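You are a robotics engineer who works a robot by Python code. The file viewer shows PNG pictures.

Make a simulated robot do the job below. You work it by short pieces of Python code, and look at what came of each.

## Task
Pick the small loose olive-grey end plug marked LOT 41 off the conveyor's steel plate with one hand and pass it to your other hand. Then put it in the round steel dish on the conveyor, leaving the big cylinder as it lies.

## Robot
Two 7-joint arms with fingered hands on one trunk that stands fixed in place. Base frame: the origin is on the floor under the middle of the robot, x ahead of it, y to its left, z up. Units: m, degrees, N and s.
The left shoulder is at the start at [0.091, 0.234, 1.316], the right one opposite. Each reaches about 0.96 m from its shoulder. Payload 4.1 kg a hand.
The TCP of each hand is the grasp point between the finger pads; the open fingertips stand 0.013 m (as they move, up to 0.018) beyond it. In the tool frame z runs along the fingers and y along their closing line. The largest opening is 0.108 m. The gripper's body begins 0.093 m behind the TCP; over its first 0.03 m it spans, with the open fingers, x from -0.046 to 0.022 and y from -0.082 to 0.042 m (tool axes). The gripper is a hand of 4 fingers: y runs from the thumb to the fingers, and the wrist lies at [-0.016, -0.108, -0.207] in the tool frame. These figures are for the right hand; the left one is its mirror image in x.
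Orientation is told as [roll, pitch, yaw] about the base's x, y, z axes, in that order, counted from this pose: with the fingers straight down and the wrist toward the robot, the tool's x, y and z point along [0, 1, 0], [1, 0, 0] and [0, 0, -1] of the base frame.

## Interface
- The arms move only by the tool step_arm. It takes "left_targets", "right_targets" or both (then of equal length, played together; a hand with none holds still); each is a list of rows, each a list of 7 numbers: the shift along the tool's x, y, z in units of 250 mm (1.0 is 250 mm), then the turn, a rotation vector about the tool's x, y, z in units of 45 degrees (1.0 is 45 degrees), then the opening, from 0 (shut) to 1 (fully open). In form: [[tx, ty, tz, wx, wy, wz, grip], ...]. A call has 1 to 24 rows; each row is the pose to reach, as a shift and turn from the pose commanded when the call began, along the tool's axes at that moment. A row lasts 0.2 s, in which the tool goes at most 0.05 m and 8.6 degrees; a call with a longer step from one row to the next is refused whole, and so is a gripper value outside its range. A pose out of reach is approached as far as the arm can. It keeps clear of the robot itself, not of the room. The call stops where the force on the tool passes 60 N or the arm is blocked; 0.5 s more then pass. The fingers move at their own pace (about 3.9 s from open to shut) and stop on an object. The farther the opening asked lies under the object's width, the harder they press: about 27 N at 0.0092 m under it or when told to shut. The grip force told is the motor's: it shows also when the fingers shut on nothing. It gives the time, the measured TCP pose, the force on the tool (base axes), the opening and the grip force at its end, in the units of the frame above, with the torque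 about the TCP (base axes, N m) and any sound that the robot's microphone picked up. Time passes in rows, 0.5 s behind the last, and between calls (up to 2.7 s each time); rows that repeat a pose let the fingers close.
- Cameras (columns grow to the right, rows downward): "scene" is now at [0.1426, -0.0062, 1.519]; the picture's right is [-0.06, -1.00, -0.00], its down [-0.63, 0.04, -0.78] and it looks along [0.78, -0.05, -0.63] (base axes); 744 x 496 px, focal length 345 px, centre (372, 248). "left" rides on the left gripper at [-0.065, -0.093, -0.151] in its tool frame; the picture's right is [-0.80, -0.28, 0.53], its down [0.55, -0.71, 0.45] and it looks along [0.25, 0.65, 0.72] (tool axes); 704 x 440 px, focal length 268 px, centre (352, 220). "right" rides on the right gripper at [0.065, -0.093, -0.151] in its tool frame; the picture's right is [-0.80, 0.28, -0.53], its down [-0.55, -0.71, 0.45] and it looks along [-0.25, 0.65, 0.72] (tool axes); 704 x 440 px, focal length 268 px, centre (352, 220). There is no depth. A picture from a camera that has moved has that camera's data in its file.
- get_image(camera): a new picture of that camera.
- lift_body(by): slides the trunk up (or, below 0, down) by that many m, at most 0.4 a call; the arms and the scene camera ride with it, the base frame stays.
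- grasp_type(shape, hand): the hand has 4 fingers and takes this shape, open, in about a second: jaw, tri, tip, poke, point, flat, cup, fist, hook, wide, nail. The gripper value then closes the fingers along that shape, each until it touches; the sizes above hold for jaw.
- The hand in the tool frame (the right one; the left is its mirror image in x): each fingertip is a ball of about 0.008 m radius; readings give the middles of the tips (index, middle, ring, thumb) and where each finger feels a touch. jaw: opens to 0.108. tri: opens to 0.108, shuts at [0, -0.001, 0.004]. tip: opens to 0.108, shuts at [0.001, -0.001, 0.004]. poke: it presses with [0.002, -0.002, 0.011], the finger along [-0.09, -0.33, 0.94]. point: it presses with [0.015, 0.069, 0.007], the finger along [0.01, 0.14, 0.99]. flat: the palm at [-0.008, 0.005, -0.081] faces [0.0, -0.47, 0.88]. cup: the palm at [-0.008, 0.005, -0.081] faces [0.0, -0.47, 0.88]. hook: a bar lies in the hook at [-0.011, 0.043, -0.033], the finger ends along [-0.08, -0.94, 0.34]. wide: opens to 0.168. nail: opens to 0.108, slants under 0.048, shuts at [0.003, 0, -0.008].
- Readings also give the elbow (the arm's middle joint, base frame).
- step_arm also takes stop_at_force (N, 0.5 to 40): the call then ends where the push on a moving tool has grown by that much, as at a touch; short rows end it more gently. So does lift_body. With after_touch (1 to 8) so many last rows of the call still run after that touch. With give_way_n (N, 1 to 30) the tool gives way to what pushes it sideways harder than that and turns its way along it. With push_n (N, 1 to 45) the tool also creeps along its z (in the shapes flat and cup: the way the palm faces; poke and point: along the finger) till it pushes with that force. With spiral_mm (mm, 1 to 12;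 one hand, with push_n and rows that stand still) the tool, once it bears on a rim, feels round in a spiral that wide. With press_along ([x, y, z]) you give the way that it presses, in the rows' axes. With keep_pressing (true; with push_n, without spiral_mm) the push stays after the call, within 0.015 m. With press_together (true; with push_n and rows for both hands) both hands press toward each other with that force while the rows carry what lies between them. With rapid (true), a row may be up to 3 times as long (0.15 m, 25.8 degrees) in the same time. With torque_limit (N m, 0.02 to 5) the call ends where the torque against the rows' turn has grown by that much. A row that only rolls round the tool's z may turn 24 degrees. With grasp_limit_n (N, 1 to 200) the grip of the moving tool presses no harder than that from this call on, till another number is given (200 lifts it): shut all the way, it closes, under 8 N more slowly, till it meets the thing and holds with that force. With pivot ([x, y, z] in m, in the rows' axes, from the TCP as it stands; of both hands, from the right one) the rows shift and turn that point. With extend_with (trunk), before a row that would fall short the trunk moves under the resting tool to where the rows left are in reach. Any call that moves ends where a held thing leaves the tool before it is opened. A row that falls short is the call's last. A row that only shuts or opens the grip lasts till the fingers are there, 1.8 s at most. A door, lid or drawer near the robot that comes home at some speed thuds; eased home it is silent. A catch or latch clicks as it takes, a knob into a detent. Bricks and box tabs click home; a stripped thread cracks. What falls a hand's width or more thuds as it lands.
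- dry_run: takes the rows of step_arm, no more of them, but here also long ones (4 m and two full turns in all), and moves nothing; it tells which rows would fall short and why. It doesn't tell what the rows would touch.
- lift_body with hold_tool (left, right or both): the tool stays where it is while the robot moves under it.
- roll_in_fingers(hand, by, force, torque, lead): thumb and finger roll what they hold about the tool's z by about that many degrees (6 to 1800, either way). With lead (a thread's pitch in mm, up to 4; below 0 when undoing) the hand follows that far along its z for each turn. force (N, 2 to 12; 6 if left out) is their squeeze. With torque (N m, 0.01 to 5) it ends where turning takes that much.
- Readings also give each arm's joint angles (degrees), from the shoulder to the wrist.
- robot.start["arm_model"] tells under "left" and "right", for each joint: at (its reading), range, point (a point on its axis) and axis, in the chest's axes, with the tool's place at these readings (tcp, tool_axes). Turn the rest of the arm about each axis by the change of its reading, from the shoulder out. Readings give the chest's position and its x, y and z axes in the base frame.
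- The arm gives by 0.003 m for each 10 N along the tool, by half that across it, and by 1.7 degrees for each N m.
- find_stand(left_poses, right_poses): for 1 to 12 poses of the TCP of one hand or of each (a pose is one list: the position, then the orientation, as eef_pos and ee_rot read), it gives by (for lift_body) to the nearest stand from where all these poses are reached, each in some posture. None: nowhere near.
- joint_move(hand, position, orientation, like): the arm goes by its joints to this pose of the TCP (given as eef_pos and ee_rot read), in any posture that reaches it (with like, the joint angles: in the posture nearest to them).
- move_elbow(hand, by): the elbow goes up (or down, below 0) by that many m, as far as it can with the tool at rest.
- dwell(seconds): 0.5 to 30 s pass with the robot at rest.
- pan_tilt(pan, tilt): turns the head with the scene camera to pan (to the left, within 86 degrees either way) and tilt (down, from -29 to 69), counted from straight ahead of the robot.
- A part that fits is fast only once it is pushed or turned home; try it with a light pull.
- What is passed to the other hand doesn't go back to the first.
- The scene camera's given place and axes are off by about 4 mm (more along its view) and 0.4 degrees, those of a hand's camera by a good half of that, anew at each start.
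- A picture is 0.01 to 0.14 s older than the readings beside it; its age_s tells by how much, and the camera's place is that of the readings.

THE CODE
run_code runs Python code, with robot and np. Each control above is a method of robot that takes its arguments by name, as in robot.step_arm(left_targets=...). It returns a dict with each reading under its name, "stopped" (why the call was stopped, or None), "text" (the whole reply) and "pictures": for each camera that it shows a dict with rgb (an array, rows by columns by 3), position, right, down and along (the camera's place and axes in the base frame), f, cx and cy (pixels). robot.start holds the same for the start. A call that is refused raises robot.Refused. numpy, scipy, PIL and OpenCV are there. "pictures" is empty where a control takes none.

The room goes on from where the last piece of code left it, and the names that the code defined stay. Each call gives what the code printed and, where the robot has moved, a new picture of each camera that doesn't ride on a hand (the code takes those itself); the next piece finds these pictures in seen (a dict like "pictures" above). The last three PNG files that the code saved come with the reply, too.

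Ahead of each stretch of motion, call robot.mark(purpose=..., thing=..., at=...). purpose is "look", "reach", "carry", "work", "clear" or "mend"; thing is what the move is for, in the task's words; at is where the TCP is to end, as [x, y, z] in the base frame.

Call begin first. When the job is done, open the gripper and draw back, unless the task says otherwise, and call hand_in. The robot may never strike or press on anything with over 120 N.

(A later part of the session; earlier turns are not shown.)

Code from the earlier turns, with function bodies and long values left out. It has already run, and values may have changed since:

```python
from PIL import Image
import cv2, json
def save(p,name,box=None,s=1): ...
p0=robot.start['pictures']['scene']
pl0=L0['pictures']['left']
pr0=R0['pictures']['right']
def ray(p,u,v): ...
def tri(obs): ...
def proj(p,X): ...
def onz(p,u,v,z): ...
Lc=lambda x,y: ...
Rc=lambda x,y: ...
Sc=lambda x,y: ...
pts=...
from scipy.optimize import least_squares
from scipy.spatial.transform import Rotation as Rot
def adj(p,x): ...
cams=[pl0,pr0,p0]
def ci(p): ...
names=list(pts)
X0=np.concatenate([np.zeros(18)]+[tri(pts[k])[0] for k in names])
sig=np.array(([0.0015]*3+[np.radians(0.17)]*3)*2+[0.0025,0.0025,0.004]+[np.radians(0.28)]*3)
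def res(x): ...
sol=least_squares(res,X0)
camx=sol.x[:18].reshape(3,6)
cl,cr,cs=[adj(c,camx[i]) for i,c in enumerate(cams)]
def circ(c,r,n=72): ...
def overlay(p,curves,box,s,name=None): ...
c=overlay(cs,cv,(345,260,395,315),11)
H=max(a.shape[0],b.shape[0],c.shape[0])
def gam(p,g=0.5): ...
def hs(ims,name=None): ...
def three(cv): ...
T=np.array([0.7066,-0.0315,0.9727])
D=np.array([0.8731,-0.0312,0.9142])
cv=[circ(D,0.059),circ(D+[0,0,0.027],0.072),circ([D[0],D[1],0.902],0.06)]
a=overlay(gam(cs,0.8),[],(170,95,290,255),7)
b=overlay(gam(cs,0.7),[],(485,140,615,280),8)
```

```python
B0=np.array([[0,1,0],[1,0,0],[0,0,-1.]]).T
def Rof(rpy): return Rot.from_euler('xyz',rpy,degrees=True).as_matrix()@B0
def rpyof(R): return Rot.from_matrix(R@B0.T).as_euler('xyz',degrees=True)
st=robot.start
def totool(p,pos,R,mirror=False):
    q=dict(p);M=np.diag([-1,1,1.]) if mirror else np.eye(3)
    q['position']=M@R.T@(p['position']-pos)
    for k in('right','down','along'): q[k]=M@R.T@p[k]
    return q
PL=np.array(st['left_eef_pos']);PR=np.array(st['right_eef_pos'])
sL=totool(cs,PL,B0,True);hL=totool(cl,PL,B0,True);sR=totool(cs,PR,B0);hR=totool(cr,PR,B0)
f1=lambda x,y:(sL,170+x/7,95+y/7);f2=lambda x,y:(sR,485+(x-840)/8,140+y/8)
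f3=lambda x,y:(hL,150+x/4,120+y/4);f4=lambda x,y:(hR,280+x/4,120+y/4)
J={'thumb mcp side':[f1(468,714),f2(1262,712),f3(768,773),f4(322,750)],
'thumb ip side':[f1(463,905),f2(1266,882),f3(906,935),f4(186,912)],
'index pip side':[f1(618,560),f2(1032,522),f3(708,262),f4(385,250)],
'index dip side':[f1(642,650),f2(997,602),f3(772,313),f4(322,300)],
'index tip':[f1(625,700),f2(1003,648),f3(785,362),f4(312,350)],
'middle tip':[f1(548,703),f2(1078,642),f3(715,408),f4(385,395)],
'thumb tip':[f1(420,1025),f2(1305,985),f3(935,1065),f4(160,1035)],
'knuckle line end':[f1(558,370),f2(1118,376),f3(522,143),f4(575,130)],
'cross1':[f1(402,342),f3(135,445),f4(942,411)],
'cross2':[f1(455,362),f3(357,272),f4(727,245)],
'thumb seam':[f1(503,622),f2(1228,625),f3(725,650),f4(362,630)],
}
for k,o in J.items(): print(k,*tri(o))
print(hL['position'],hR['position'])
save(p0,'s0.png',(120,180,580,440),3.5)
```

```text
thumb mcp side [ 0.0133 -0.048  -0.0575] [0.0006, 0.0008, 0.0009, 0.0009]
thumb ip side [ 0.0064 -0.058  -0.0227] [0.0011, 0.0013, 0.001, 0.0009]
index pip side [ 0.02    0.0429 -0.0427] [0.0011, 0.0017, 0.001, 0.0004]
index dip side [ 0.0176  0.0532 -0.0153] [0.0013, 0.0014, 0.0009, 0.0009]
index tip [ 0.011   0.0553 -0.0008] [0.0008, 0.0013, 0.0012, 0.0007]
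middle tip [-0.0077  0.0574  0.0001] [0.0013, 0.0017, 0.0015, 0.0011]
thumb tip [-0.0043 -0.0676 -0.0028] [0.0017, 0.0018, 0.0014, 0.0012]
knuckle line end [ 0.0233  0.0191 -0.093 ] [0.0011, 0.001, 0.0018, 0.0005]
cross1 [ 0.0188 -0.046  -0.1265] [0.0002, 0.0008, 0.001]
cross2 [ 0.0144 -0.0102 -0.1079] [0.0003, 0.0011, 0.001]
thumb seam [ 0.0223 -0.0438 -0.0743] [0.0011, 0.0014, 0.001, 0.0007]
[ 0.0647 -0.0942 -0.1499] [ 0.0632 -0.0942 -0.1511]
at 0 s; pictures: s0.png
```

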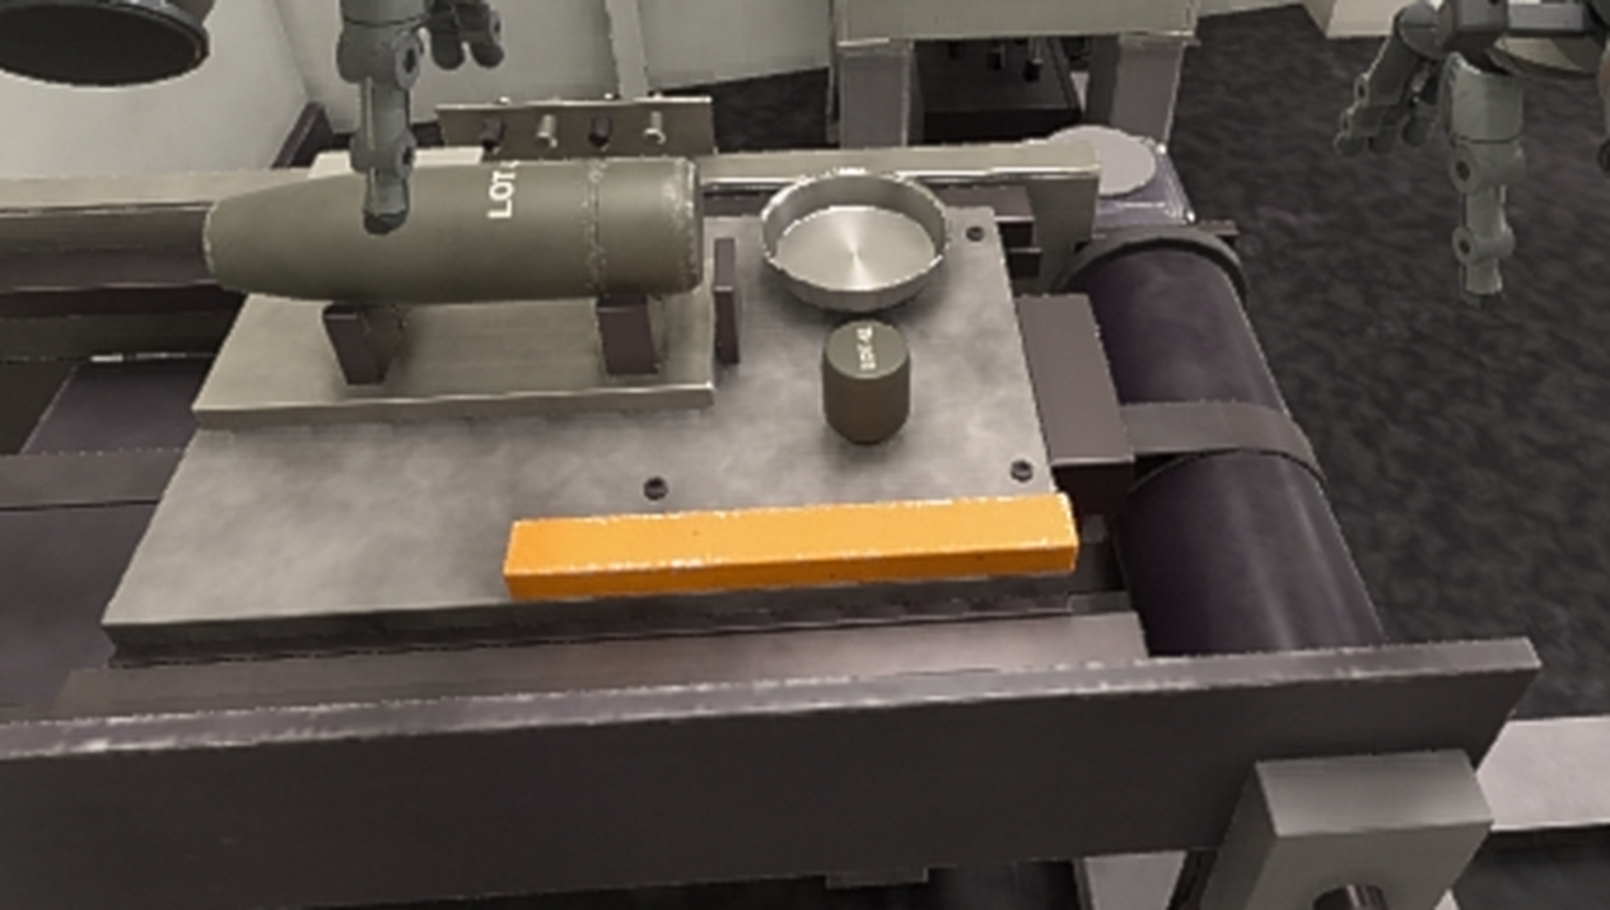

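```python
def caps(a,b,r0,r1=None,step=0.005):
    a=np.array(a,float);b=np.array(b,float);r1=r0 if r1 is None else r1
    n=max(2,int(np.linalg.norm(b-a)/max(step,0.4*min(r0,r1)))+1);t=np.linspace(0,1,n)[:,None]
    return np.hstack([a+(b-a)*t,r0+(r1-r0)*t])
def hand(op,left=False,ring_open=False):
    d=(0.108-op)/2;S=[];N=[]
    def add(n,c): S.append(c);N.extend([n]*len(c))
    def fing(n,P,fr,rs,d):
        P=np.array(P,float);P[:,1]-=d*np.array(fr)
        for i in range(len(P)-1): add(n+str(i),caps(P[i],P[i+1],rs[i],rs[i+1]))
    fing('index',[[.010,.022,-.085],[.010,.047,-.039],[.009,.057,-.012],[.009,.061,.004]],[0,.3,.68,1],[.013,.010,.009,.008],d)
    fing('middle',[[-.011,.027,-.080],[-.010,.064,-.043],[-.01,.069,-.013],[-.01,.062,.004]],[0,.3,.68,1],[.013,.010,.009,.008],d)
    fing('ring',[[-.033,.024,-.083],[-.031,.058,-.045],[-.029,.065,-.017],[-.028,.062,.0]],[0,.3,.68,1],[.013,.010,.009,.008],0 if ring_open else d)
    fing('thumb',[[.003,-.033,-.1],[.003,-.040,-.07],[.001,-.044,-.053],[-.002,-.054,-.019],[-.007+.008*d/.054,-.061,.002]],[0,.2,.33,.7,1],[.019,.019,.013,.0105,.008],-d)
    for x in(0.006,-.012,-.03): add('palm',caps([x,.015,-.093],[x,-.05,-.132],.016,.021))
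    add('flange',caps([-.016,-.062,-.147],[-.016,-.108,-.207],.036,.05))
    add('wrist',np.array([[-.016,-.108,-.207,.1]]))
    add('cam',caps([.068,-.1,-.16],[.0,-.09,-.175],.022,.015))
    S=np.vstack(S)
    if left:S[:,0]*=-1
    return S,np.array(N)
def place(H,pos,R):
    S=H[0].copy();S[:,:3]=S[:,:3]@R.T+pos;return S,H[1]
from scipy.spatial.distance import cdist
def clear(A,B):
    D=cdist(A[0][:,:3],B[0][:,:3])-A[0][:,3:]-B[0][:,3]
    i,j=np.unravel_index(D.argmin(),D.shape);return D[i,j],A[1][i],B[1][j]
def gpose(c,rpy,left,x0=-0.002,z0=0.003):
    R=Rof(rpy);return np.array(c)-R@np.array([-x0 if left else x0,0,z0]),R
HA=hand(0.058);HAo=hand(0.074);HB=hand(0.058,True);HBo=hand(0.074,True)
print(Rof([70,0,0])[:,2])
out=[]
for ta in(60,70,78):
  pa,Ra=gpose([0,0,0.938],[ta,0,0],False)
  A=place(HA,pa,Ra);Ao=place(HAo,pa,Ra)
  m=A[1]!='wrist'
  print('A tilt',ta,'lowest',(A[0][m,2]-A[0][m,3]).min())
  for tb in(15,0,-15,-30,-45,-60):
    row=[]
    for dl in range(-135,91,15):
        pb,Rb=gpose([0,0,0.957],[tb,0,dl],True)
        c=min(clear(A,place(HBo,pb,Rb)),clear(A,place(HB,pb,Rb)),clear(Ao,place(HB,pb,Rb)))
        row.append('%4d'%round(c[0]*1000));out.append((c[0],ta,tb,dl,c[1],c[2]))
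    print('  tb',f'{tb:4d}',' '.join(row))
print('         ',' '.join('%4d'%d for d in range(-135,91,15)))
for o in sorted(out,reverse=True)[:12]:print(o)
```

```text
[ 0.      0.9397 -0.342 ]
A tilt 60 lowest 0.9089833395016045
  tb   15  -17  -16  -11  -13  -19  -19  -16  -15  -17  -27  -30  -33  -32  -23   -7    1
  tb    0  -19  -15   -9  -18  -17  -18  -17  -15  -15  -13  -13  -14  -26  -27  -25  -16
  tb  -15  -20  -15  -18  -18  -19  -18  -17  -16  -17  -13  -10  -12  -16  -32  -43  -46
  tb  -30  -18  -22  -15  -19  -19  -16  -15  -16  -16  -11   -7  -12  -16  -18  -49  -70
  tb  -45  -15  -18  -22  -17  -14  -14  -13  -16  -16  -13   -7  -13  -16  -13  -41  -85
  tb  -60  -18  -17  -17  -17  -17  -15  -15  -15  -15  -15   -9  -13  -16  -15  -31  -84
A tilt 70 lowest 0.9065940522895434
  tb   15  -13  -14   -7   -9  -14  -14  -17  -13  -15  -13  -13   -9  -10   -7    2    8
  tb    0  -11  -13   -6  -14  -18  -16  -16  -14  -15  -12  -11   -7  -11   -7    2   12
  tb  -15  -13  -11  -11  -19  -17  -17  -15  -14  -15  -10   -8   -7  -11   -7  -16  -18
  tb  -30  -15  -12  -20  -17  -17  -17  -17  -15  -14  -11   -5   -8  -12   -8  -22  -45
  tb  -45  -20  -20  -14  -19  -17  -17  -17  -15  -15  -13   -6   -8  -13   -8  -15  -54
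  tb  -60  -17  -20  -20  -18  -16  -16  -14  -15  -14  -14   -8   -9  -13  -10  -13  -65
A tilt 78 lowest 0.9051918974533743
  tb   15   -9  -11   -5   -5   -9   -9  -14  -11  -15  -12  -13   -9   -6   -4    4   13
  tb    0   -7   -9   -4   -9  -14  -11  -15  -13  -16  -11  -10   -7   -6   -4    4   14
  tb  -15   -8   -6   -6  -14  -18  -15  -16  -14  -13   -9   -7   -4   -7   -5    3    4
  tb  -30  -10   -4  -13  -19  -16  -16  -17  -15  -13  -11   -4   -4   -8   -5    1  -22
  tb  -45  -11  -16  -20  -16  -16  -17  -16  -15  -14  -13   -5   -5   -8   -5    1  -34
  tb  -60  -21  -15  -14  -18  -18  -16  -16  -15  -14  -15   -7   -6   -9   -6   -2  -47
          -135 -120 -105  -90  -75  -60  -45  -30  -15    0   15   30   45   60   75   90
(np.float64(0.013676143392905314), 78, 0, 90, np.str_('thumb1'), np.str_('thumb3'))
(np.float64(0.012668714023218517), 78, 15, 90, np.str_('index0'), np.str_('thumb2'))
(np.float64(0.012478486891150678), 70, 0, 90, np.str_('thumb1'), np.str_('thumb3'))
(np.float64(0.008009146601842345), 70, 15, 90, np.str_('index0'), np.str_('thumb2'))
(np.float64(0.0040697352918291334), 78, 15, 75, np.str_('thumb2'), np.str_('thumb3'))
(np.float64(0.003762637965945559), 78, -15, 90, np.str_('cam'), np.str_('wrist'))
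(np.float64(0.003608140930014483), 78, 0, 75, np.str_('thumb2'), np.str_('thumb3'))
(np.float64(0.0032768199244531133), 78, -15, 75, np.str_('thumb2'), np.str_('thumb3'))
(np.float64(0.0023084107545158303), 70, 15, 75, np.str_('thumb2'), np.str_('thumb3'))
(np.float64(0.0019815865006712983), 70, 0, 75, np.str_('thumb2'), np.str_('thumb3'))
(np.float64(0.0012642690861074581), 60, 15, 90, np.str_('index0'), np.str_('thumb2'))
(np.float64(0.0010006766679643009), 78, -45, 75, np.str_('thumb2'), np.str_('thumb3'))
at 0 s; pictures: none, as the robot has not moved
```

```python
def onx(o_,x):
    o,d=ray(*o_);return o+d*(x-o[0])/d[0]
for n,o,x in[('ring dip',f3(597,373),-.0205),('ring dip',f4(498,365),-.0205),('mid tip',f3(715,408),-.01),('mid tip',f4(385,395),-.01),('idx tip',f3(785,362),.0085),('idx tip',f4(312,350),.0085),('ring tip',f3(640,445),-.028)]:
    print(n,onx(o,x))
def drawS(p,S,box,s,g=0.6,col=(255,0,0)):
    im=overlay(gam(p,g),[],box,s)
    for c in S:
        z=(c[:3]-p['position'])@p['along']
        if z<0.03: continue
        uv=(proj(p,c[:3])-box[:2])*s
        cv2.circle(im,tuple(int(v) for v in np.round(uv)),int(p['f']*c[3]/z*s),col,1,cv2.LINE_AA)
    return im
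tipsR=np.c_[np.array(st['right_fingertips']),[.008]*4];tipsL=np.c_[np.array(st['left_fingertips'])*[-1,1,1],[.008]*4]
a=hs([drawS(hL,tipsL,(270,150,370,250),8,.45),drawS(hR,tipsR,(340,150,440,250),8,.45)])
b=hs([drawS(sL,tipsL,(205,140,275,250),7,.55),drawS(sR,tipsR,(490,170,570,270),8,.55)])
W=max(a.shape[1],b.shape[1])
Image.fromarray(np.vstack([np.pad(i,((0,0),(0,W-i.shape[1]),(0,0))) for i in(a,b)])).save('h.png')
```

```text
ring dip [-0.0205  0.0634 -0.0195]
ring dip [-0.0205  0.0638 -0.0207]
mid tip [-0.01    0.0614  0.0062]
mid tip [-0.01    0.0624  0.0035]
idx tip [0.0085 0.0615 0.0072]
idx tip [0.0085 0.063  0.0059]
ring tip [-0.028   0.0614  0.0022]
at 0 s; pictures: h.png
```

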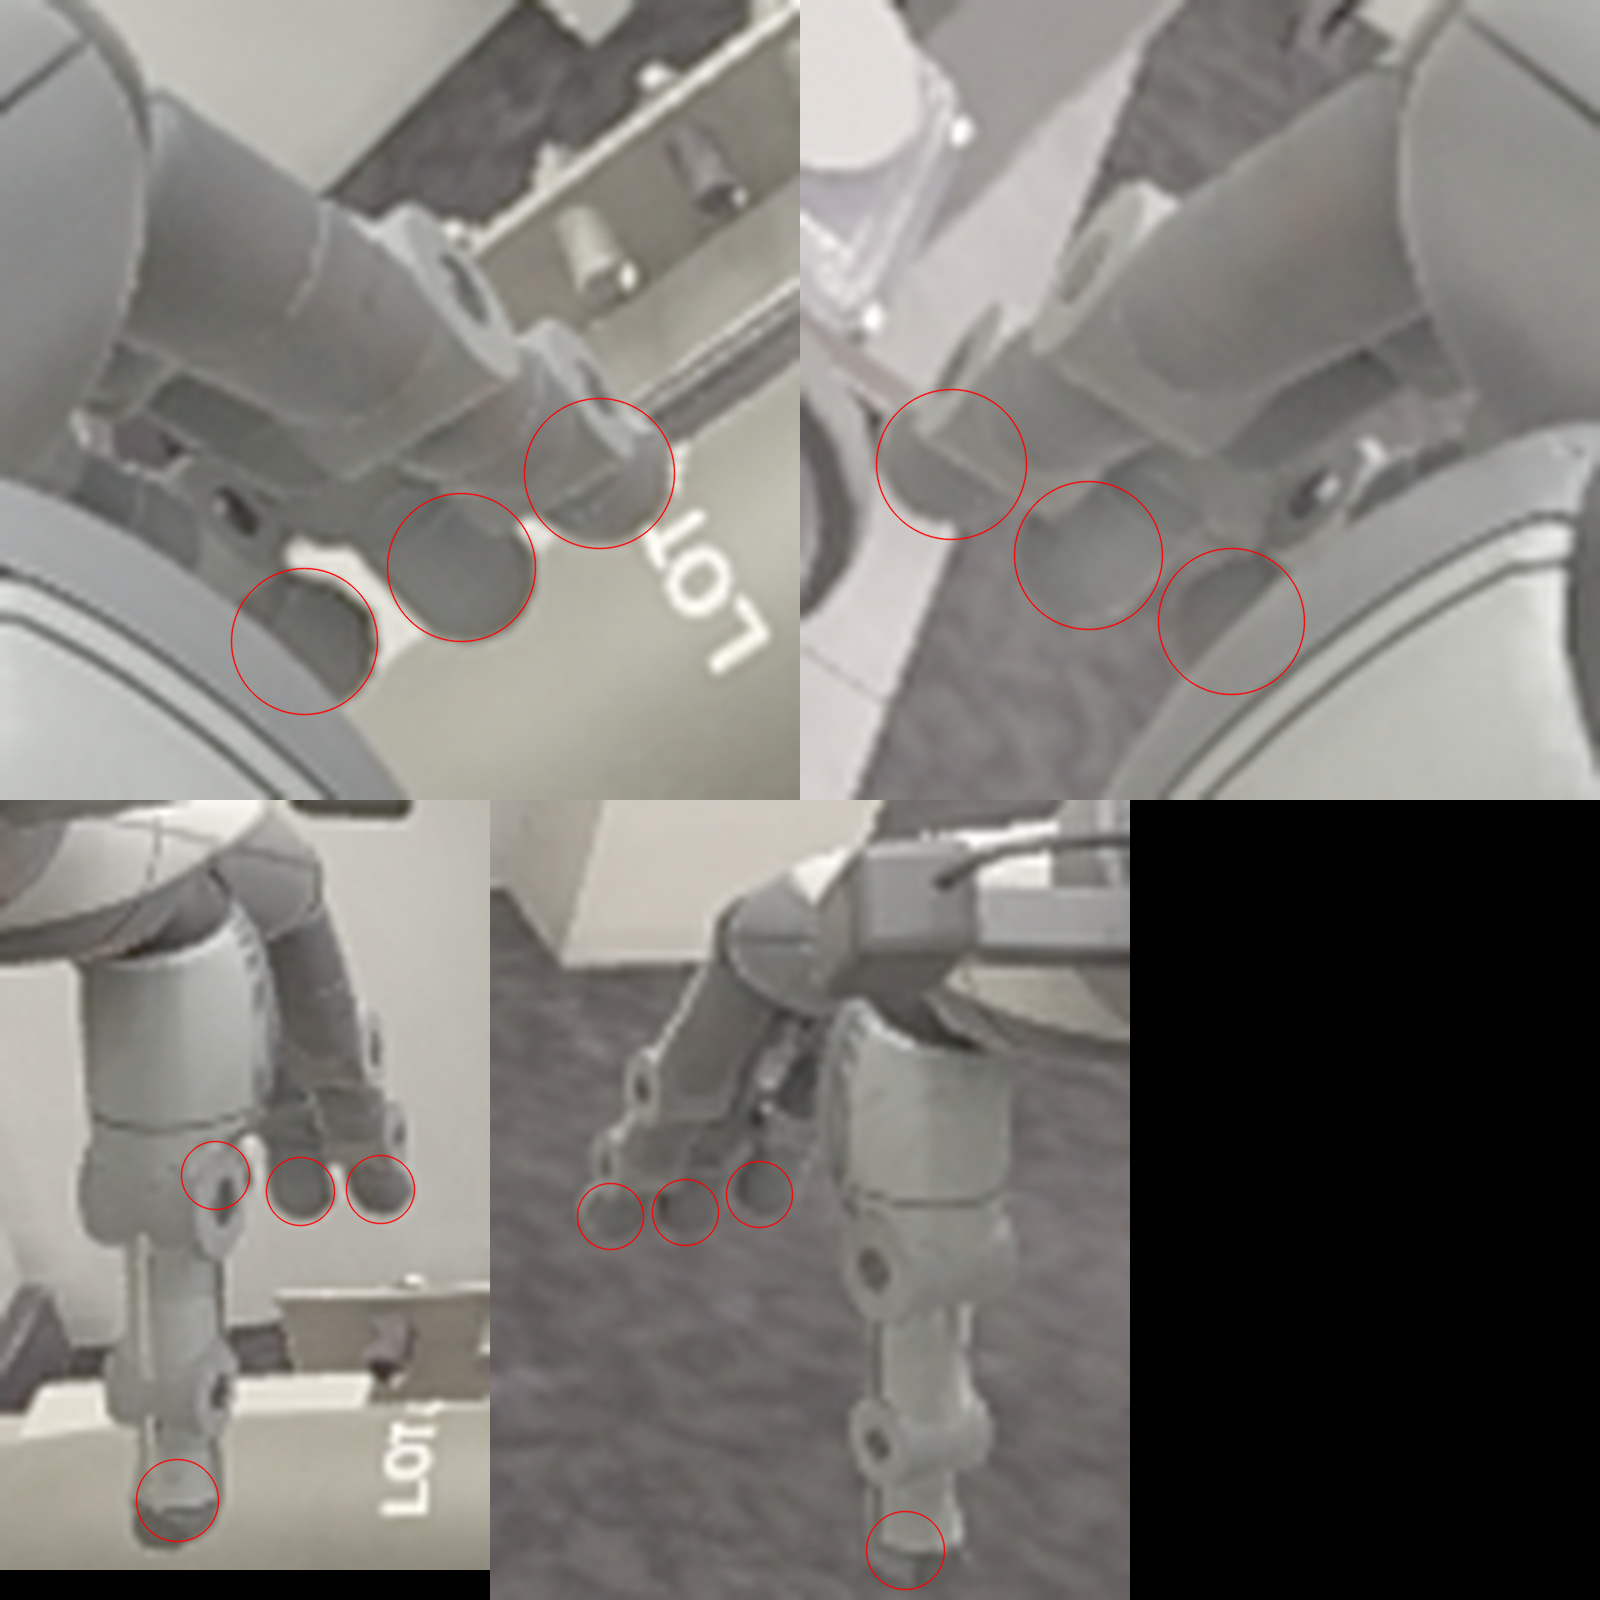

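```python
def sub(H,drop):
    m=np.array([not any(n.startswith(d) for d in drop) for n in H[1]]);return H[0][m],H[1][m]
for drop in([],['ring1','ring2'],['ring1','ring2','middle1','middle2']):
 for rng in(range(-135,-44,5),range(70,131,5)):
  for ta in(65,72,80):
    out=[]
    pa,Ra=gpose([0,0,0.942],[ta,0,0],False,z0=0.004)
    A=place(HA,pa,Ra);Ao=place(HAo,pa,Ra)
    for tb in(20,10,0,-10,-20):
      for pt in(-8,0,8):
        for dl in rng:
            pb,Rb=gpose([0,0,0.957],[tb,pt,dl],True)
            Bo=place(sub(HBo,drop),pb,Rb);Bc=place(sub(HB,drop),pb,Rb)
            c=min(clear(A,Bo),clear(A,Bc))
            out.append((round(c[0]*1000,1),tb,pt,dl,str(c[1]),str(c[2])))
    out.sort(reverse=True)
    print(drop,ta,out[0],[o for o in out if o[2]==0 and o[1]==0][0])
```

```text
[] 65 (np.float64(-4.5), 10, -8, -100, 'index0', 'ring2') (np.float64(-6.8), 0, 0, -105, 'thumb2', 'index2')
[] 72 (np.float64(-2.1), 10, -8, -100, 'thumb2', 'index2') (np.float64(-6.0), 0, 0, -105, 'thumb2', 'index2')
[] 80 (np.float64(1.7), 20, -8, -95, 'index0', 'ring2') (np.float64(-3.3), 0, 0, -100, 'index0', 'ring2')
[] 65 (np.float64(12.5), 0, 8, 90, 'thumb1', 'thumb3') (np.float64(4.9), 0, 0, 100, 'index0', 'thumb2')
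[] 72 (np.float64(14.4), -10, 8, 95, 'index0', 'thumb3') (np.float64(13.1), 0, 0, 90, 'thumb2', 'thumb3')
[] 80 (np.float64(15.6), -10, 8, 95, 'index0', 'thumb3') (np.float64(13.7), 0, 0, 90, 'thumb2', 'thumb3')
['ring1', 'ring2'] 65 (np.float64(1.5), 10, -8, -90, 'thumb1', 'index1') (np.float64(-0.7), 0, 0, -95, 'thumb1', 'index1')
['ring1', 'ring2'] 72 (np.float64(4.3), 10, -8, -90, 'thumb2', 'index2') (np.float64(0.7), 0, 0, -95, 'thumb2', 'index2')
['ring1', 'ring2'] 80 (np.float64(6.6), 0, -8, -90, 'thumb2', 'index2') (np.float64(3.6), 0, 0, -90, 'index0', 'middle1')
['ring1', 'ring2'] 65 (np.float64(12.5), 0, 8, 90, 'thumb1', 'thumb3') (np.float64(4.9), 0, 0, 100, 'index0', 'thumb2')
['ring1', 'ring2'] 72 (np.float64(14.4), -10, 8, 95, 'index0', 'thumb3') (np.float64(13.1), 0, 0, 90, 'thumb2', 'thumb3')
['ring1', 'ring2'] 80 (np.float64(15.6), -10, 8, 95, 'index0', 'thumb3') (np.float64(13.7), 0, 0, 90, 'thumb2', 'thumb3')
['ring1', 'ring2', 'middle1', 'middle2'] 65 (np.float64(9.9), 10, -8, -75, 'thumb0', 'index1') (np.float64(0.8), 0, 0, -90, 'index0', 'ring0')
['ring1', 'ring2', 'middle1', 'middle2'] 72 (np.float64(13.4), 0, -8, -75, 'index0', 'index2') (np.float64(8.1), 0, 0, -70, 'index0', 'index1')
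['ring1', 'ring2', 'middle1', 'middle2'] 80 (np.float64(15.2), 10, -8, -75, 'index0', 'index2') (np.float64(13.9), 0, 0, -75, 'index0', 'index2')
['ring1', 'ring2', 'middle1', 'middle2'] 65 (np.float64(12.5), 0, 8, 90, 'thumb1', 'thumb3') (np.float64(4.9), 0, 0, 100, 'index0', 'thumb2')
['ring1', 'ring2', 'middle1', 'middle2'] 72 (np.float64(14.4), -10, 8, 95, 'index0', 'thumb3') (np.float64(13.1), 0, 0, 90, 'thumb2', 'thumb3')
['ring1', 'ring2', 'middle1', 'middle2'] 80 (np.float64(15.6), -10, 8, 95, 'index0', 'thumb3') (np.float64(13.7), 0, 0, 90, 'thumb2', 'thumb3')
at 0 s; pictures: none, as the robot has not moved
```

```python
AM=st['arm_model']
CH=np.array(st['chest position']);CA=np.array(st['chest axes']).T
def fk(side,q,ch=None):
    ch=CH if ch is None else ch
    m=AM[side];R=np.eye(3);t=np.zeros(3);P=[];Ax=[]
    for i in range(7):
        p=np.array(m['point'][i]);a=np.array(m['axis'][i]);a/=np.linalg.norm(a)
        P.append(R@p+t);Ax.append(R@a)
        Ri=Rot.from_rotvec(a*np.radians(q[i]-m['at'][i])).as_matrix()
        t=t+R@(p-Ri@p);R=R@Ri
    tcp=R@np.array(m['tcp'])+t;Rt=R@np.array(m['tool_axes']).T
    return CA@tcp+ch,CA@Rt,np.array(P)@CA.T+ch,np.array(Ax)@CA.T
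def isect(p1,a1,p2,a2):
    s=np.linalg.lstsq(np.c_[a1,-a2],p2-p1,rcond=None)[0];return p1+s[0]*a1,np.linalg.norm(p1+s[0]*a1-p2-s[1]*a2)
for s in('left','right'):
    t,R,P,Ax=fk(s,AM[s]['at']);print(t,rpyof(R))
    for i in range(6):print(i,isect(P[i],Ax[i],P[i+1],Ax[i+1]))
def rowto(p0_,R0_,p,R,g):
    return list(R0_.T@(np.array(p)-p0_)/0.25)+list(np.degrees(Rot.from_matrix(R0_.T@R).as_rotvec())/45)+[g]
for rp in([0,0,-19],[0,0,0],[-10,0,0],[0,-5,-19]):
    r=robot.find_stand(left_poses=[[0.873,-0.031,0.972]+rp]);print(rp,r['text'])
for yaw in(-40,-20,0,20):
    r=robot.dry_run(right_targets=[rowto(PR,B0,[0.706,-0.035,0.944],Rof([72,0,yaw]),1)]);print(yaw,r['text'])
```

```text
[0.5825 0.1577 1.2345] [ 0.     -0.1604  0.0171]
0 (array([0.0692, 0.2325, 1.3182]), np.float64(0.021752590602379215))
1 (array([0.0907, 0.2335, 1.3149]), np.float64(5.786255236640601e-06))
2 (array([0.3479, 0.5138, 1.3583]), np.float64(0.03154755086144658))
3 (array([0.37  , 0.4925, 1.3653]), np.float64(0.03145627291795356))
4 (array([0.422 , 0.1669, 1.402 ]), np.float64(8.980693702782026e-06))
5 (array([0.4737, 0.1738, 1.4412]), np.float64(1.0408083940651418e-05))
[ 0.5994 -0.2984  1.154 ] [-0.0057 -0.1662  0.0057]
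0 (array([ 0.0692, -0.2332,  1.3181]), np.float64(0.021764461667269162))
1 (array([ 0.0849, -0.2376,  1.3038]), np.float64(4.4916361217757435e-05))
2 (array([ 0.255 , -0.5741,  1.2372]), np.float64(0.03151578566910322))
3 (array([ 0.2831, -0.5611,  1.243 ]), np.float64(0.03157668854433644))
4 (array([ 0.4448, -0.2837,  1.326 ]), np.float64(1.0694462774958934e-05))
5 (array([ 0.4905, -0.3146,  1.3606]), np.float64(1.8088885692520793e-05))
[0, 0, -19] by: None
[0, 0, 0] by: None
[-10, 0, 0] by: None
[0, -5, -19] by: None
-40 every row is in reach
right fingertips at the last pose, as now bent (base frame): [[0.755, -0.069, 0.953], [0.752, -0.074, 0.934], [0.746, -0.081, 0.919], [0.657, 0.005, 0.938]]
-20 every row is in reach
right fingertips at the last pose, as now bent (base frame): [[0.764, -0.049, 0.953], [0.763, -0.055, 0.934], [0.76, -0.064, 0.919], [0.647, -0.014, 0.938]]
0 every row is in reach
right fingertips at the last pose, as now bent (base frame): [[0.765, -0.028, 0.953], [0.766, -0.034, 0.934], [0.766, -0.043, 0.919], [0.643, -0.035, 0.938]]
20 every row is in reach
right fingertips at the last pose, as now bent (base frame): [[0.759, -0.007, 0.953], [0.762, -0.013, 0.934], [0.766, -0.021, 0.919], [0.647, -0.056, 0.938]]
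at 0 s; pictures: scene
```

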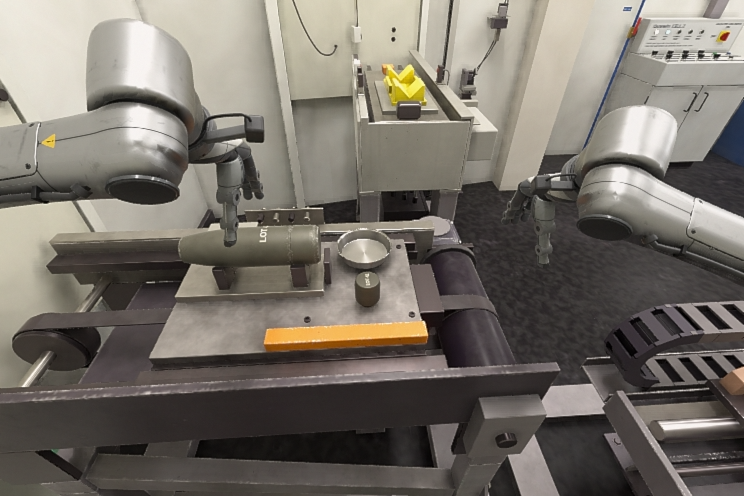

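```python
import time
t0=time.time()
for side,sg in(('left',1),('right',-1)):
  for tb,yw in((0,-15),(-15,10),(-30,25),(-45,35),(-60,35)):
    o=[]
    for pt in(0,-10,-20,-30):
        r=robot.find_stand(**{side+'_poses':[[0.873,-0.031,0.972,tb*sg,pt,yw*sg*(1 if tb==0 else (1+pt/50))]]});o.append(r['text'])
    print(side,tb,o,round(time.time()-t0))
```

```text
left 0 ['by: None', 'by: -0.1', 'by: -0.1', 'by: -0.2'] 1
left -15 ['by: None', 'by: -0.1', 'by: -0.2', 'by: -0.2'] 1
left -30 ['by: -0.1', 'by: -0.2', 'by: -0.2', 'by: -0.2'] 2
left -45 ['by: -0.2', 'by: -0.2', 'by: -0.2', 'by: -0.2'] 2
left -60 ['by: -0.2', 'by: -0.2', 'by: -0.3', 'by: -0.3'] 3
right 0 ['by: None', 'by: -0.1', 'by: -0.1', 'by: -0.2'] 3
right -15 ['by: -0.1', 'by: -0.1', 'by: -0.1', 'by: -0.2'] 4
right -30 ['by: -0.1', 'by: -0.1', 'by: -0.2', 'by: -0.2'] 4
right -45 ['by: -0.2', 'by: -0.2', 'by: -0.2', 'by: -0.2'] 5
right -60 ['by: -0.2', 'by: -0.2', 'by: -0.2', 'by: -0.3'] 5
at 0 s; pictures: scene
```

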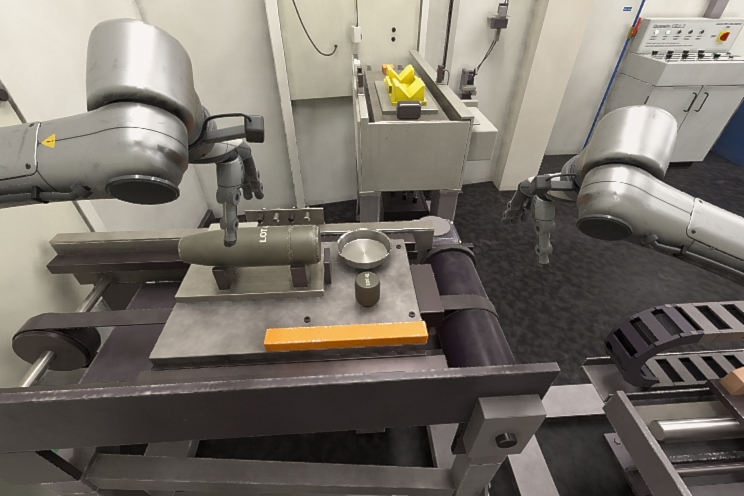

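```python
from scipy.optimize import differential_evolution
TIP=np.array([[.009,.037,.004],[-.010,.037,.004],[-.028,.037,0],[-.003,-.037,.0025]])
def gp(h,t,pt,yaw,s,left):
    # tilt t away from the plug, s = how far the tips stay short of the axis
    sg=-1 if left else 1
    R=Rof([sg*t,pt,yaw]);p=np.array([0,0,h])-R@np.array([-0.002*sg,0,0.0035])
    p+=Rot.from_euler('z',yaw,degrees=True).apply([0,-sg*s,0]);return p,R
def tipsw(p,R,left): return (TIP*[-1 if left else 1,1,1])@R.T+p
def evalx(x,drop=(),full=False):
    ha,ta,pa_,sa,hb,tb,pb_,sb,dl=x
    pa,Ra=gp(ha,ta,pa_,0,sa,False);pb,Rb=gp(hb,tb,pb_,dl,sb,True)
    A=place(HA,pa,Ra);Bc=place(HBs,pb,Rb)
    c=min(clear(A,Bc),clear(A,place(HBos,pb,Rb)))
    za=tipsw(pa,Ra,False)[[0,1,3],2];zb=tipsw(pb,Rb,True)[[0,1,3],2]
    z=np.r_[za,zb];pen=np.maximum(0,z-0.963).sum()+np.maximum(0,0.926-z).sum()
    m=A[1]!='wrist';low=(A[0][m,2]-A[0][m,3]).min();pen+=max(0,0.907-low)
    pen+=max(0,1-(tb/30)**2*np.sign(tb)+pb_/10)*0.01
    if full:return c,za,zb,low
    return -c[0]+5*pen
HBs,HBos=HB,HBo
for smax in(0.002,0.005):
  for tam in(50,75):
    t0=time.time()
    r=differential_evolution(evalx,[(0.925,0.962),(20,tam),(-10,10),(-smax,smax),(0.935,0.963),(0,65),(-12,12),(-smax,smax),(-50,60)],maxiter=45,popsize=8,seed=1,polish=False)
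    print(smax,tam,r.x,evalx(r.x,full=True),round(time.time()-t0))
```

```text
0.002 50 [  0.9574  35.7903   8.3882  -0.0019   0.9352  63.9293 -11.513    0.0018
  59.373 ] ((np.float64(0.007582022954353465), np.str_('thumb3'), np.str_('thumb2')), array([0.9579, 0.9469, 0.963 ]), array([0.9521, 0.9354, 0.9274]), np.float64(0.9317283108821776)) 1
0.002 75 [  0.9579  30.1627   7.354   -0.0012   0.9353  63.8764 -11.9699   0.0018
  59.379 ] ((np.float64(0.007471895297009021), np.str_('thumb3'), np.str_('thumb2')), array([0.9582, 0.9487, 0.963 ]), array([0.9524, 0.9357, 0.9271]), np.float64(0.9351816612584203)) 1
0.005 50 [  0.9585  39.1631   6.8112  -0.0041   0.9353  64.992  -11.88     0.0045
  59.9993] ((np.float64(0.010265206739902454), np.str_('thumb3'), np.str_('thumb2')), array([0.9606, 0.9487, 0.963 ]), array([0.9524, 0.9356, 0.9272]), np.float64(0.9324983707845012)) 1
0.005 75 [  0.957   45.7819   8.8675  -0.0045   0.9355  63.9173 -11.2061   0.0044
  59.7982] ((np.float64(0.009396423203463462), np.str_('thumb3'), np.str_('thumb2')), array([0.9587, 0.9453, 0.9627]), array([0.9522, 0.9354, 0.9278]), np.float64(0.9273030777155794)) 1
at 0 s; pictures: none, as the robot has not moved
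```

```python
def maxx(side,rp,z=0.975):
    lo,hi=0.75,1.05
    for _ in range(7):
        m=(lo+hi)/2
        r=robot.find_stand(**{side+'_poses':[[m,-0.031,z]+list(rp)]})
        if r['by'] is None:hi=m
        else: lo=m;by=r['by']
    sg=1 if side=='left' else -1
    w=np.array([lo,-0.031,z])+Rof(rp)@[0.016*sg,-.108,-.207]
    return round(lo,3),by,np.linalg.norm(w-[0.091,0.234*sg,1.316+by])
for rp in([0,0,-12],[-15,0,12],[-30,0,28],[-45,0,37],[-45,8,40],[0,-10,-15]):
    print(rp,maxx('left',rp),maxx('right',[-rp[0],rp[1],-rp[2]-4]))
S2=lambda x,y:(cs,120+x/3.5,180+y/3.5);L2=lambda x,y:(cl,x/1.5,y/1.5);R2=lambda x,y:(cr,x/1.5,y/1.5)
for k,o in {'block near r':[S2(1130,457),L2(991,260),R2(330,385)],'block far r':[S2(1087,294),L2(853,180),R2(414,279)],
 'far rail end near top':[S2(1098,172),L2(790,108),R2(490,228)],'fixture corner':[S2(712,383),L2(690,358),R2(72,146)]}.items(): print(k,*tri(o))
def circy(c,r,n=60):
    a=np.linspace(0,2*np.pi,n);return np.stack([c[0]+r*np.cos(a),c[1]+0*a,c[2]+r*np.sin(a)],1)
cv=[circy([0.796,y,0.995],0.046) for y in(0.075,0.14,0.25)]
hs([overlay(cl,cv,(300,150,480,300),4),overlay(cr,cv,(0,0,140,120),4),overlay(cs,cv,(170,210,350,300),4)],'d.png');
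```

```text
[0, 0, -12] (0.846, -0.1, np.float64(0.6919246103594502)) (0.858, -0.1, np.float64(0.6849427790512115))
[-15, 0, 12] (0.865, -0.1, np.float64(0.6913282756710385)) (0.877, -0.1, np.float64(0.6847861139229143))
[-30, 0, 28] (0.898, -0.2, np.float64(0.6902876736562733)) (0.909, -0.2, np.float64(0.6844204347426213))
[-45, 0, 37] (0.933, -0.2, np.float64(0.6914856915745975)) (0.942, -0.2, np.float64(0.6840127448384176))
[-45, 8, 40] (0.921, -0.2, np.float64(0.6910889569187557)) (0.933, -0.2, np.float64(0.6856981099955075))
[0, -10, -15] (0.881, -0.2, np.float64(0.6919223833649144)) (0.893, -0.1, np.float64(0.6866121488195374))
block near r [ 0.6708 -0.207   0.8954] [0.0014, 0.0013, 0.0011]
block far r [ 0.8402 -0.2104  0.8923] [0.0003, 0.0014, 0.0014]
far rail end near top [ 1.0128 -0.2554  0.8882] [0.0039, 0.002, 0.0022]
fixture corner [0.73   0.0743 0.9224] [0.0012, 0.0016, 0.0004]
at 0 s; pictures: scene, d.png
```

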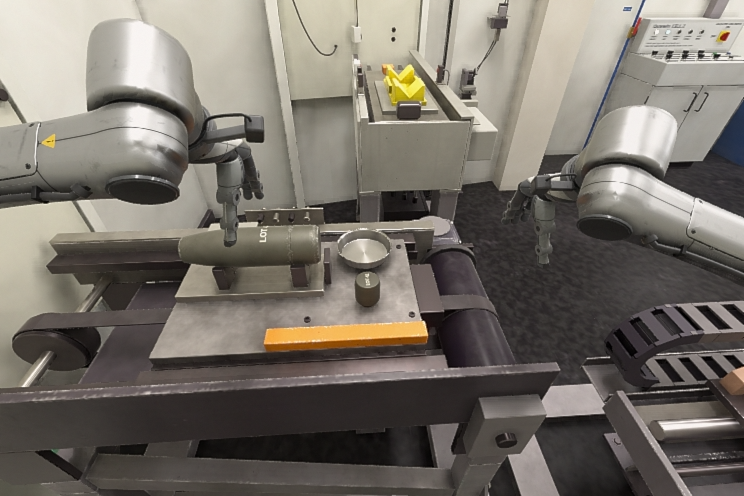

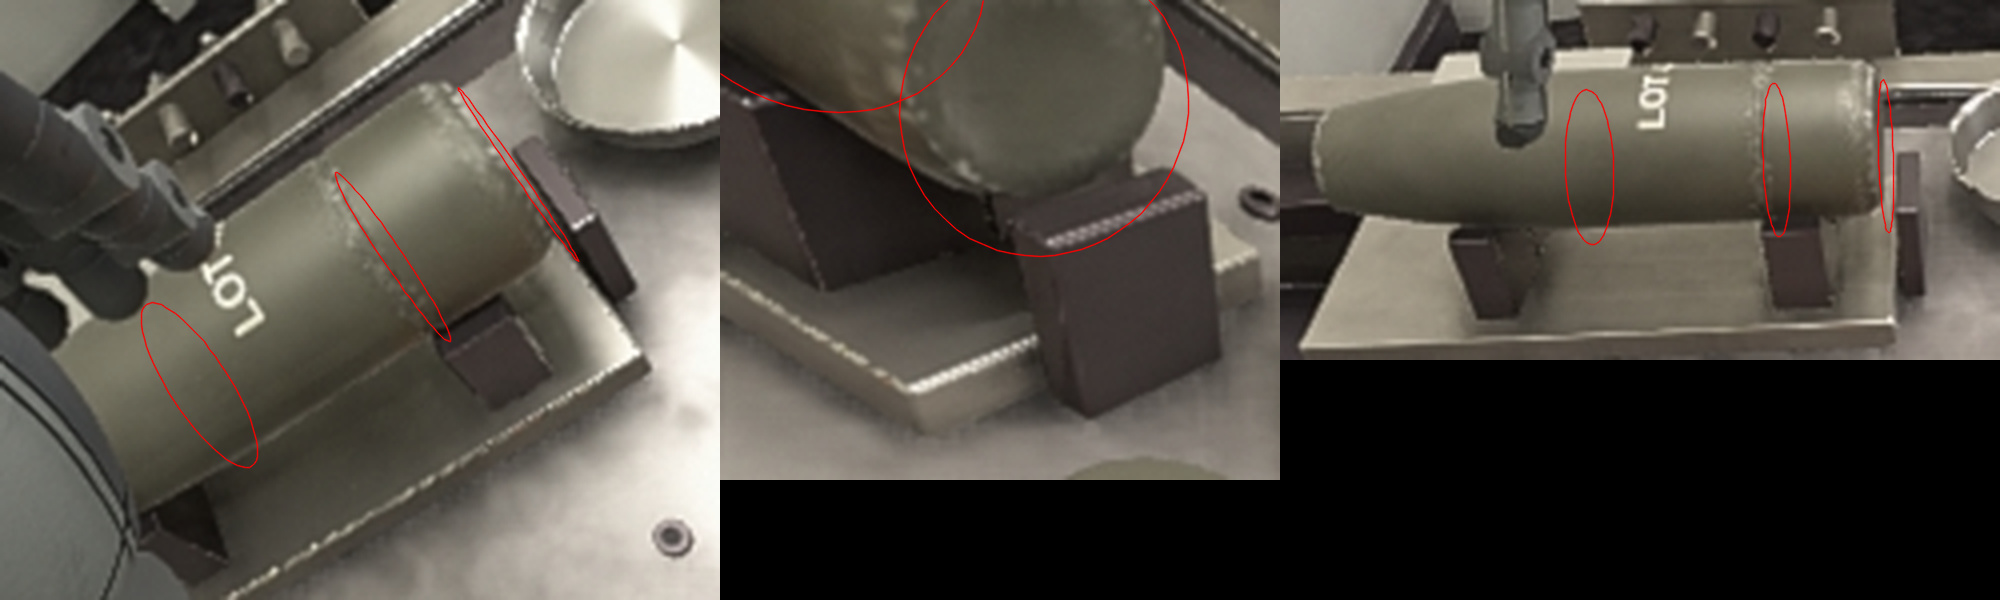

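```python
OFF={'left':PL-fk('left',AM['left']['at'])[0],'right':PR-fk('right',AM['right']['at'])[0]}
def keypts(side,q,dz=0):
    t,R,P,Ax=fk(side,q,CH+OFF[side]+[0,0,dz])
    return dict(tcp=t,R=R,S=isect(P[1],Ax[1],P[2],Ax[2])[0],E=P[3],F=isect(P[4],Ax[4],P[3],Ax[3])[0],W5=isect(P[4],Ax[4],P[5],Ax[5])[0],W6=isect(P[5],Ax[5],P[6],Ax[6])[0],Ax=Ax)
def circn(c,a,r,n=50):
    u=np.cross(a,[0.3,0.2,1]);u/=np.linalg.norm(u);v=np.cross(a,u);t=np.linspace(0,2*np.pi,n)[:,None]
    return c+r*(u*np.cos(t)+v*np.sin(t))
cv=[]
for s in('left','right'):
    k=keypts(s,AM[s]['at']);a=(k['W6']-k['W5']);a/=np.linalg.norm(a)
    cv+=[circn(k['W6']+a*0.035,a,0.042),circn(k['W6']-a*0.025,a,0.042),circn(k['W5']-a*0.055,a,0.03),circn(k['W5'],a,0.042),circn(k['W5']-k['Ax'][4]*0.1,k['Ax'][4],0.033),np.array([k['F'],k['W5'],k['W6'],k['W6']+k['Ax'][6]*0.1]),circn(k['W6']+k['Ax'][6]*0.06,k['Ax'][6],0.036)]
overlay(cs,cv,(0,0,744,300),2,'a.png')
cv=[circn(np.array([x,-0.275,0.79]),np.array([1.,0,0]),0.075) for x in(0.55,0.72,0.78,0.95)]
hs([overlay(gam(cl),cv,(500,40,704,260),3),overlay(gam(cr),cv,(140,140,380,430),3),overlay(gam(cs),cv,(400,210,570,420),3)],'d.png');
```

```text
at 0 s; pictures: a.png, d.png
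```

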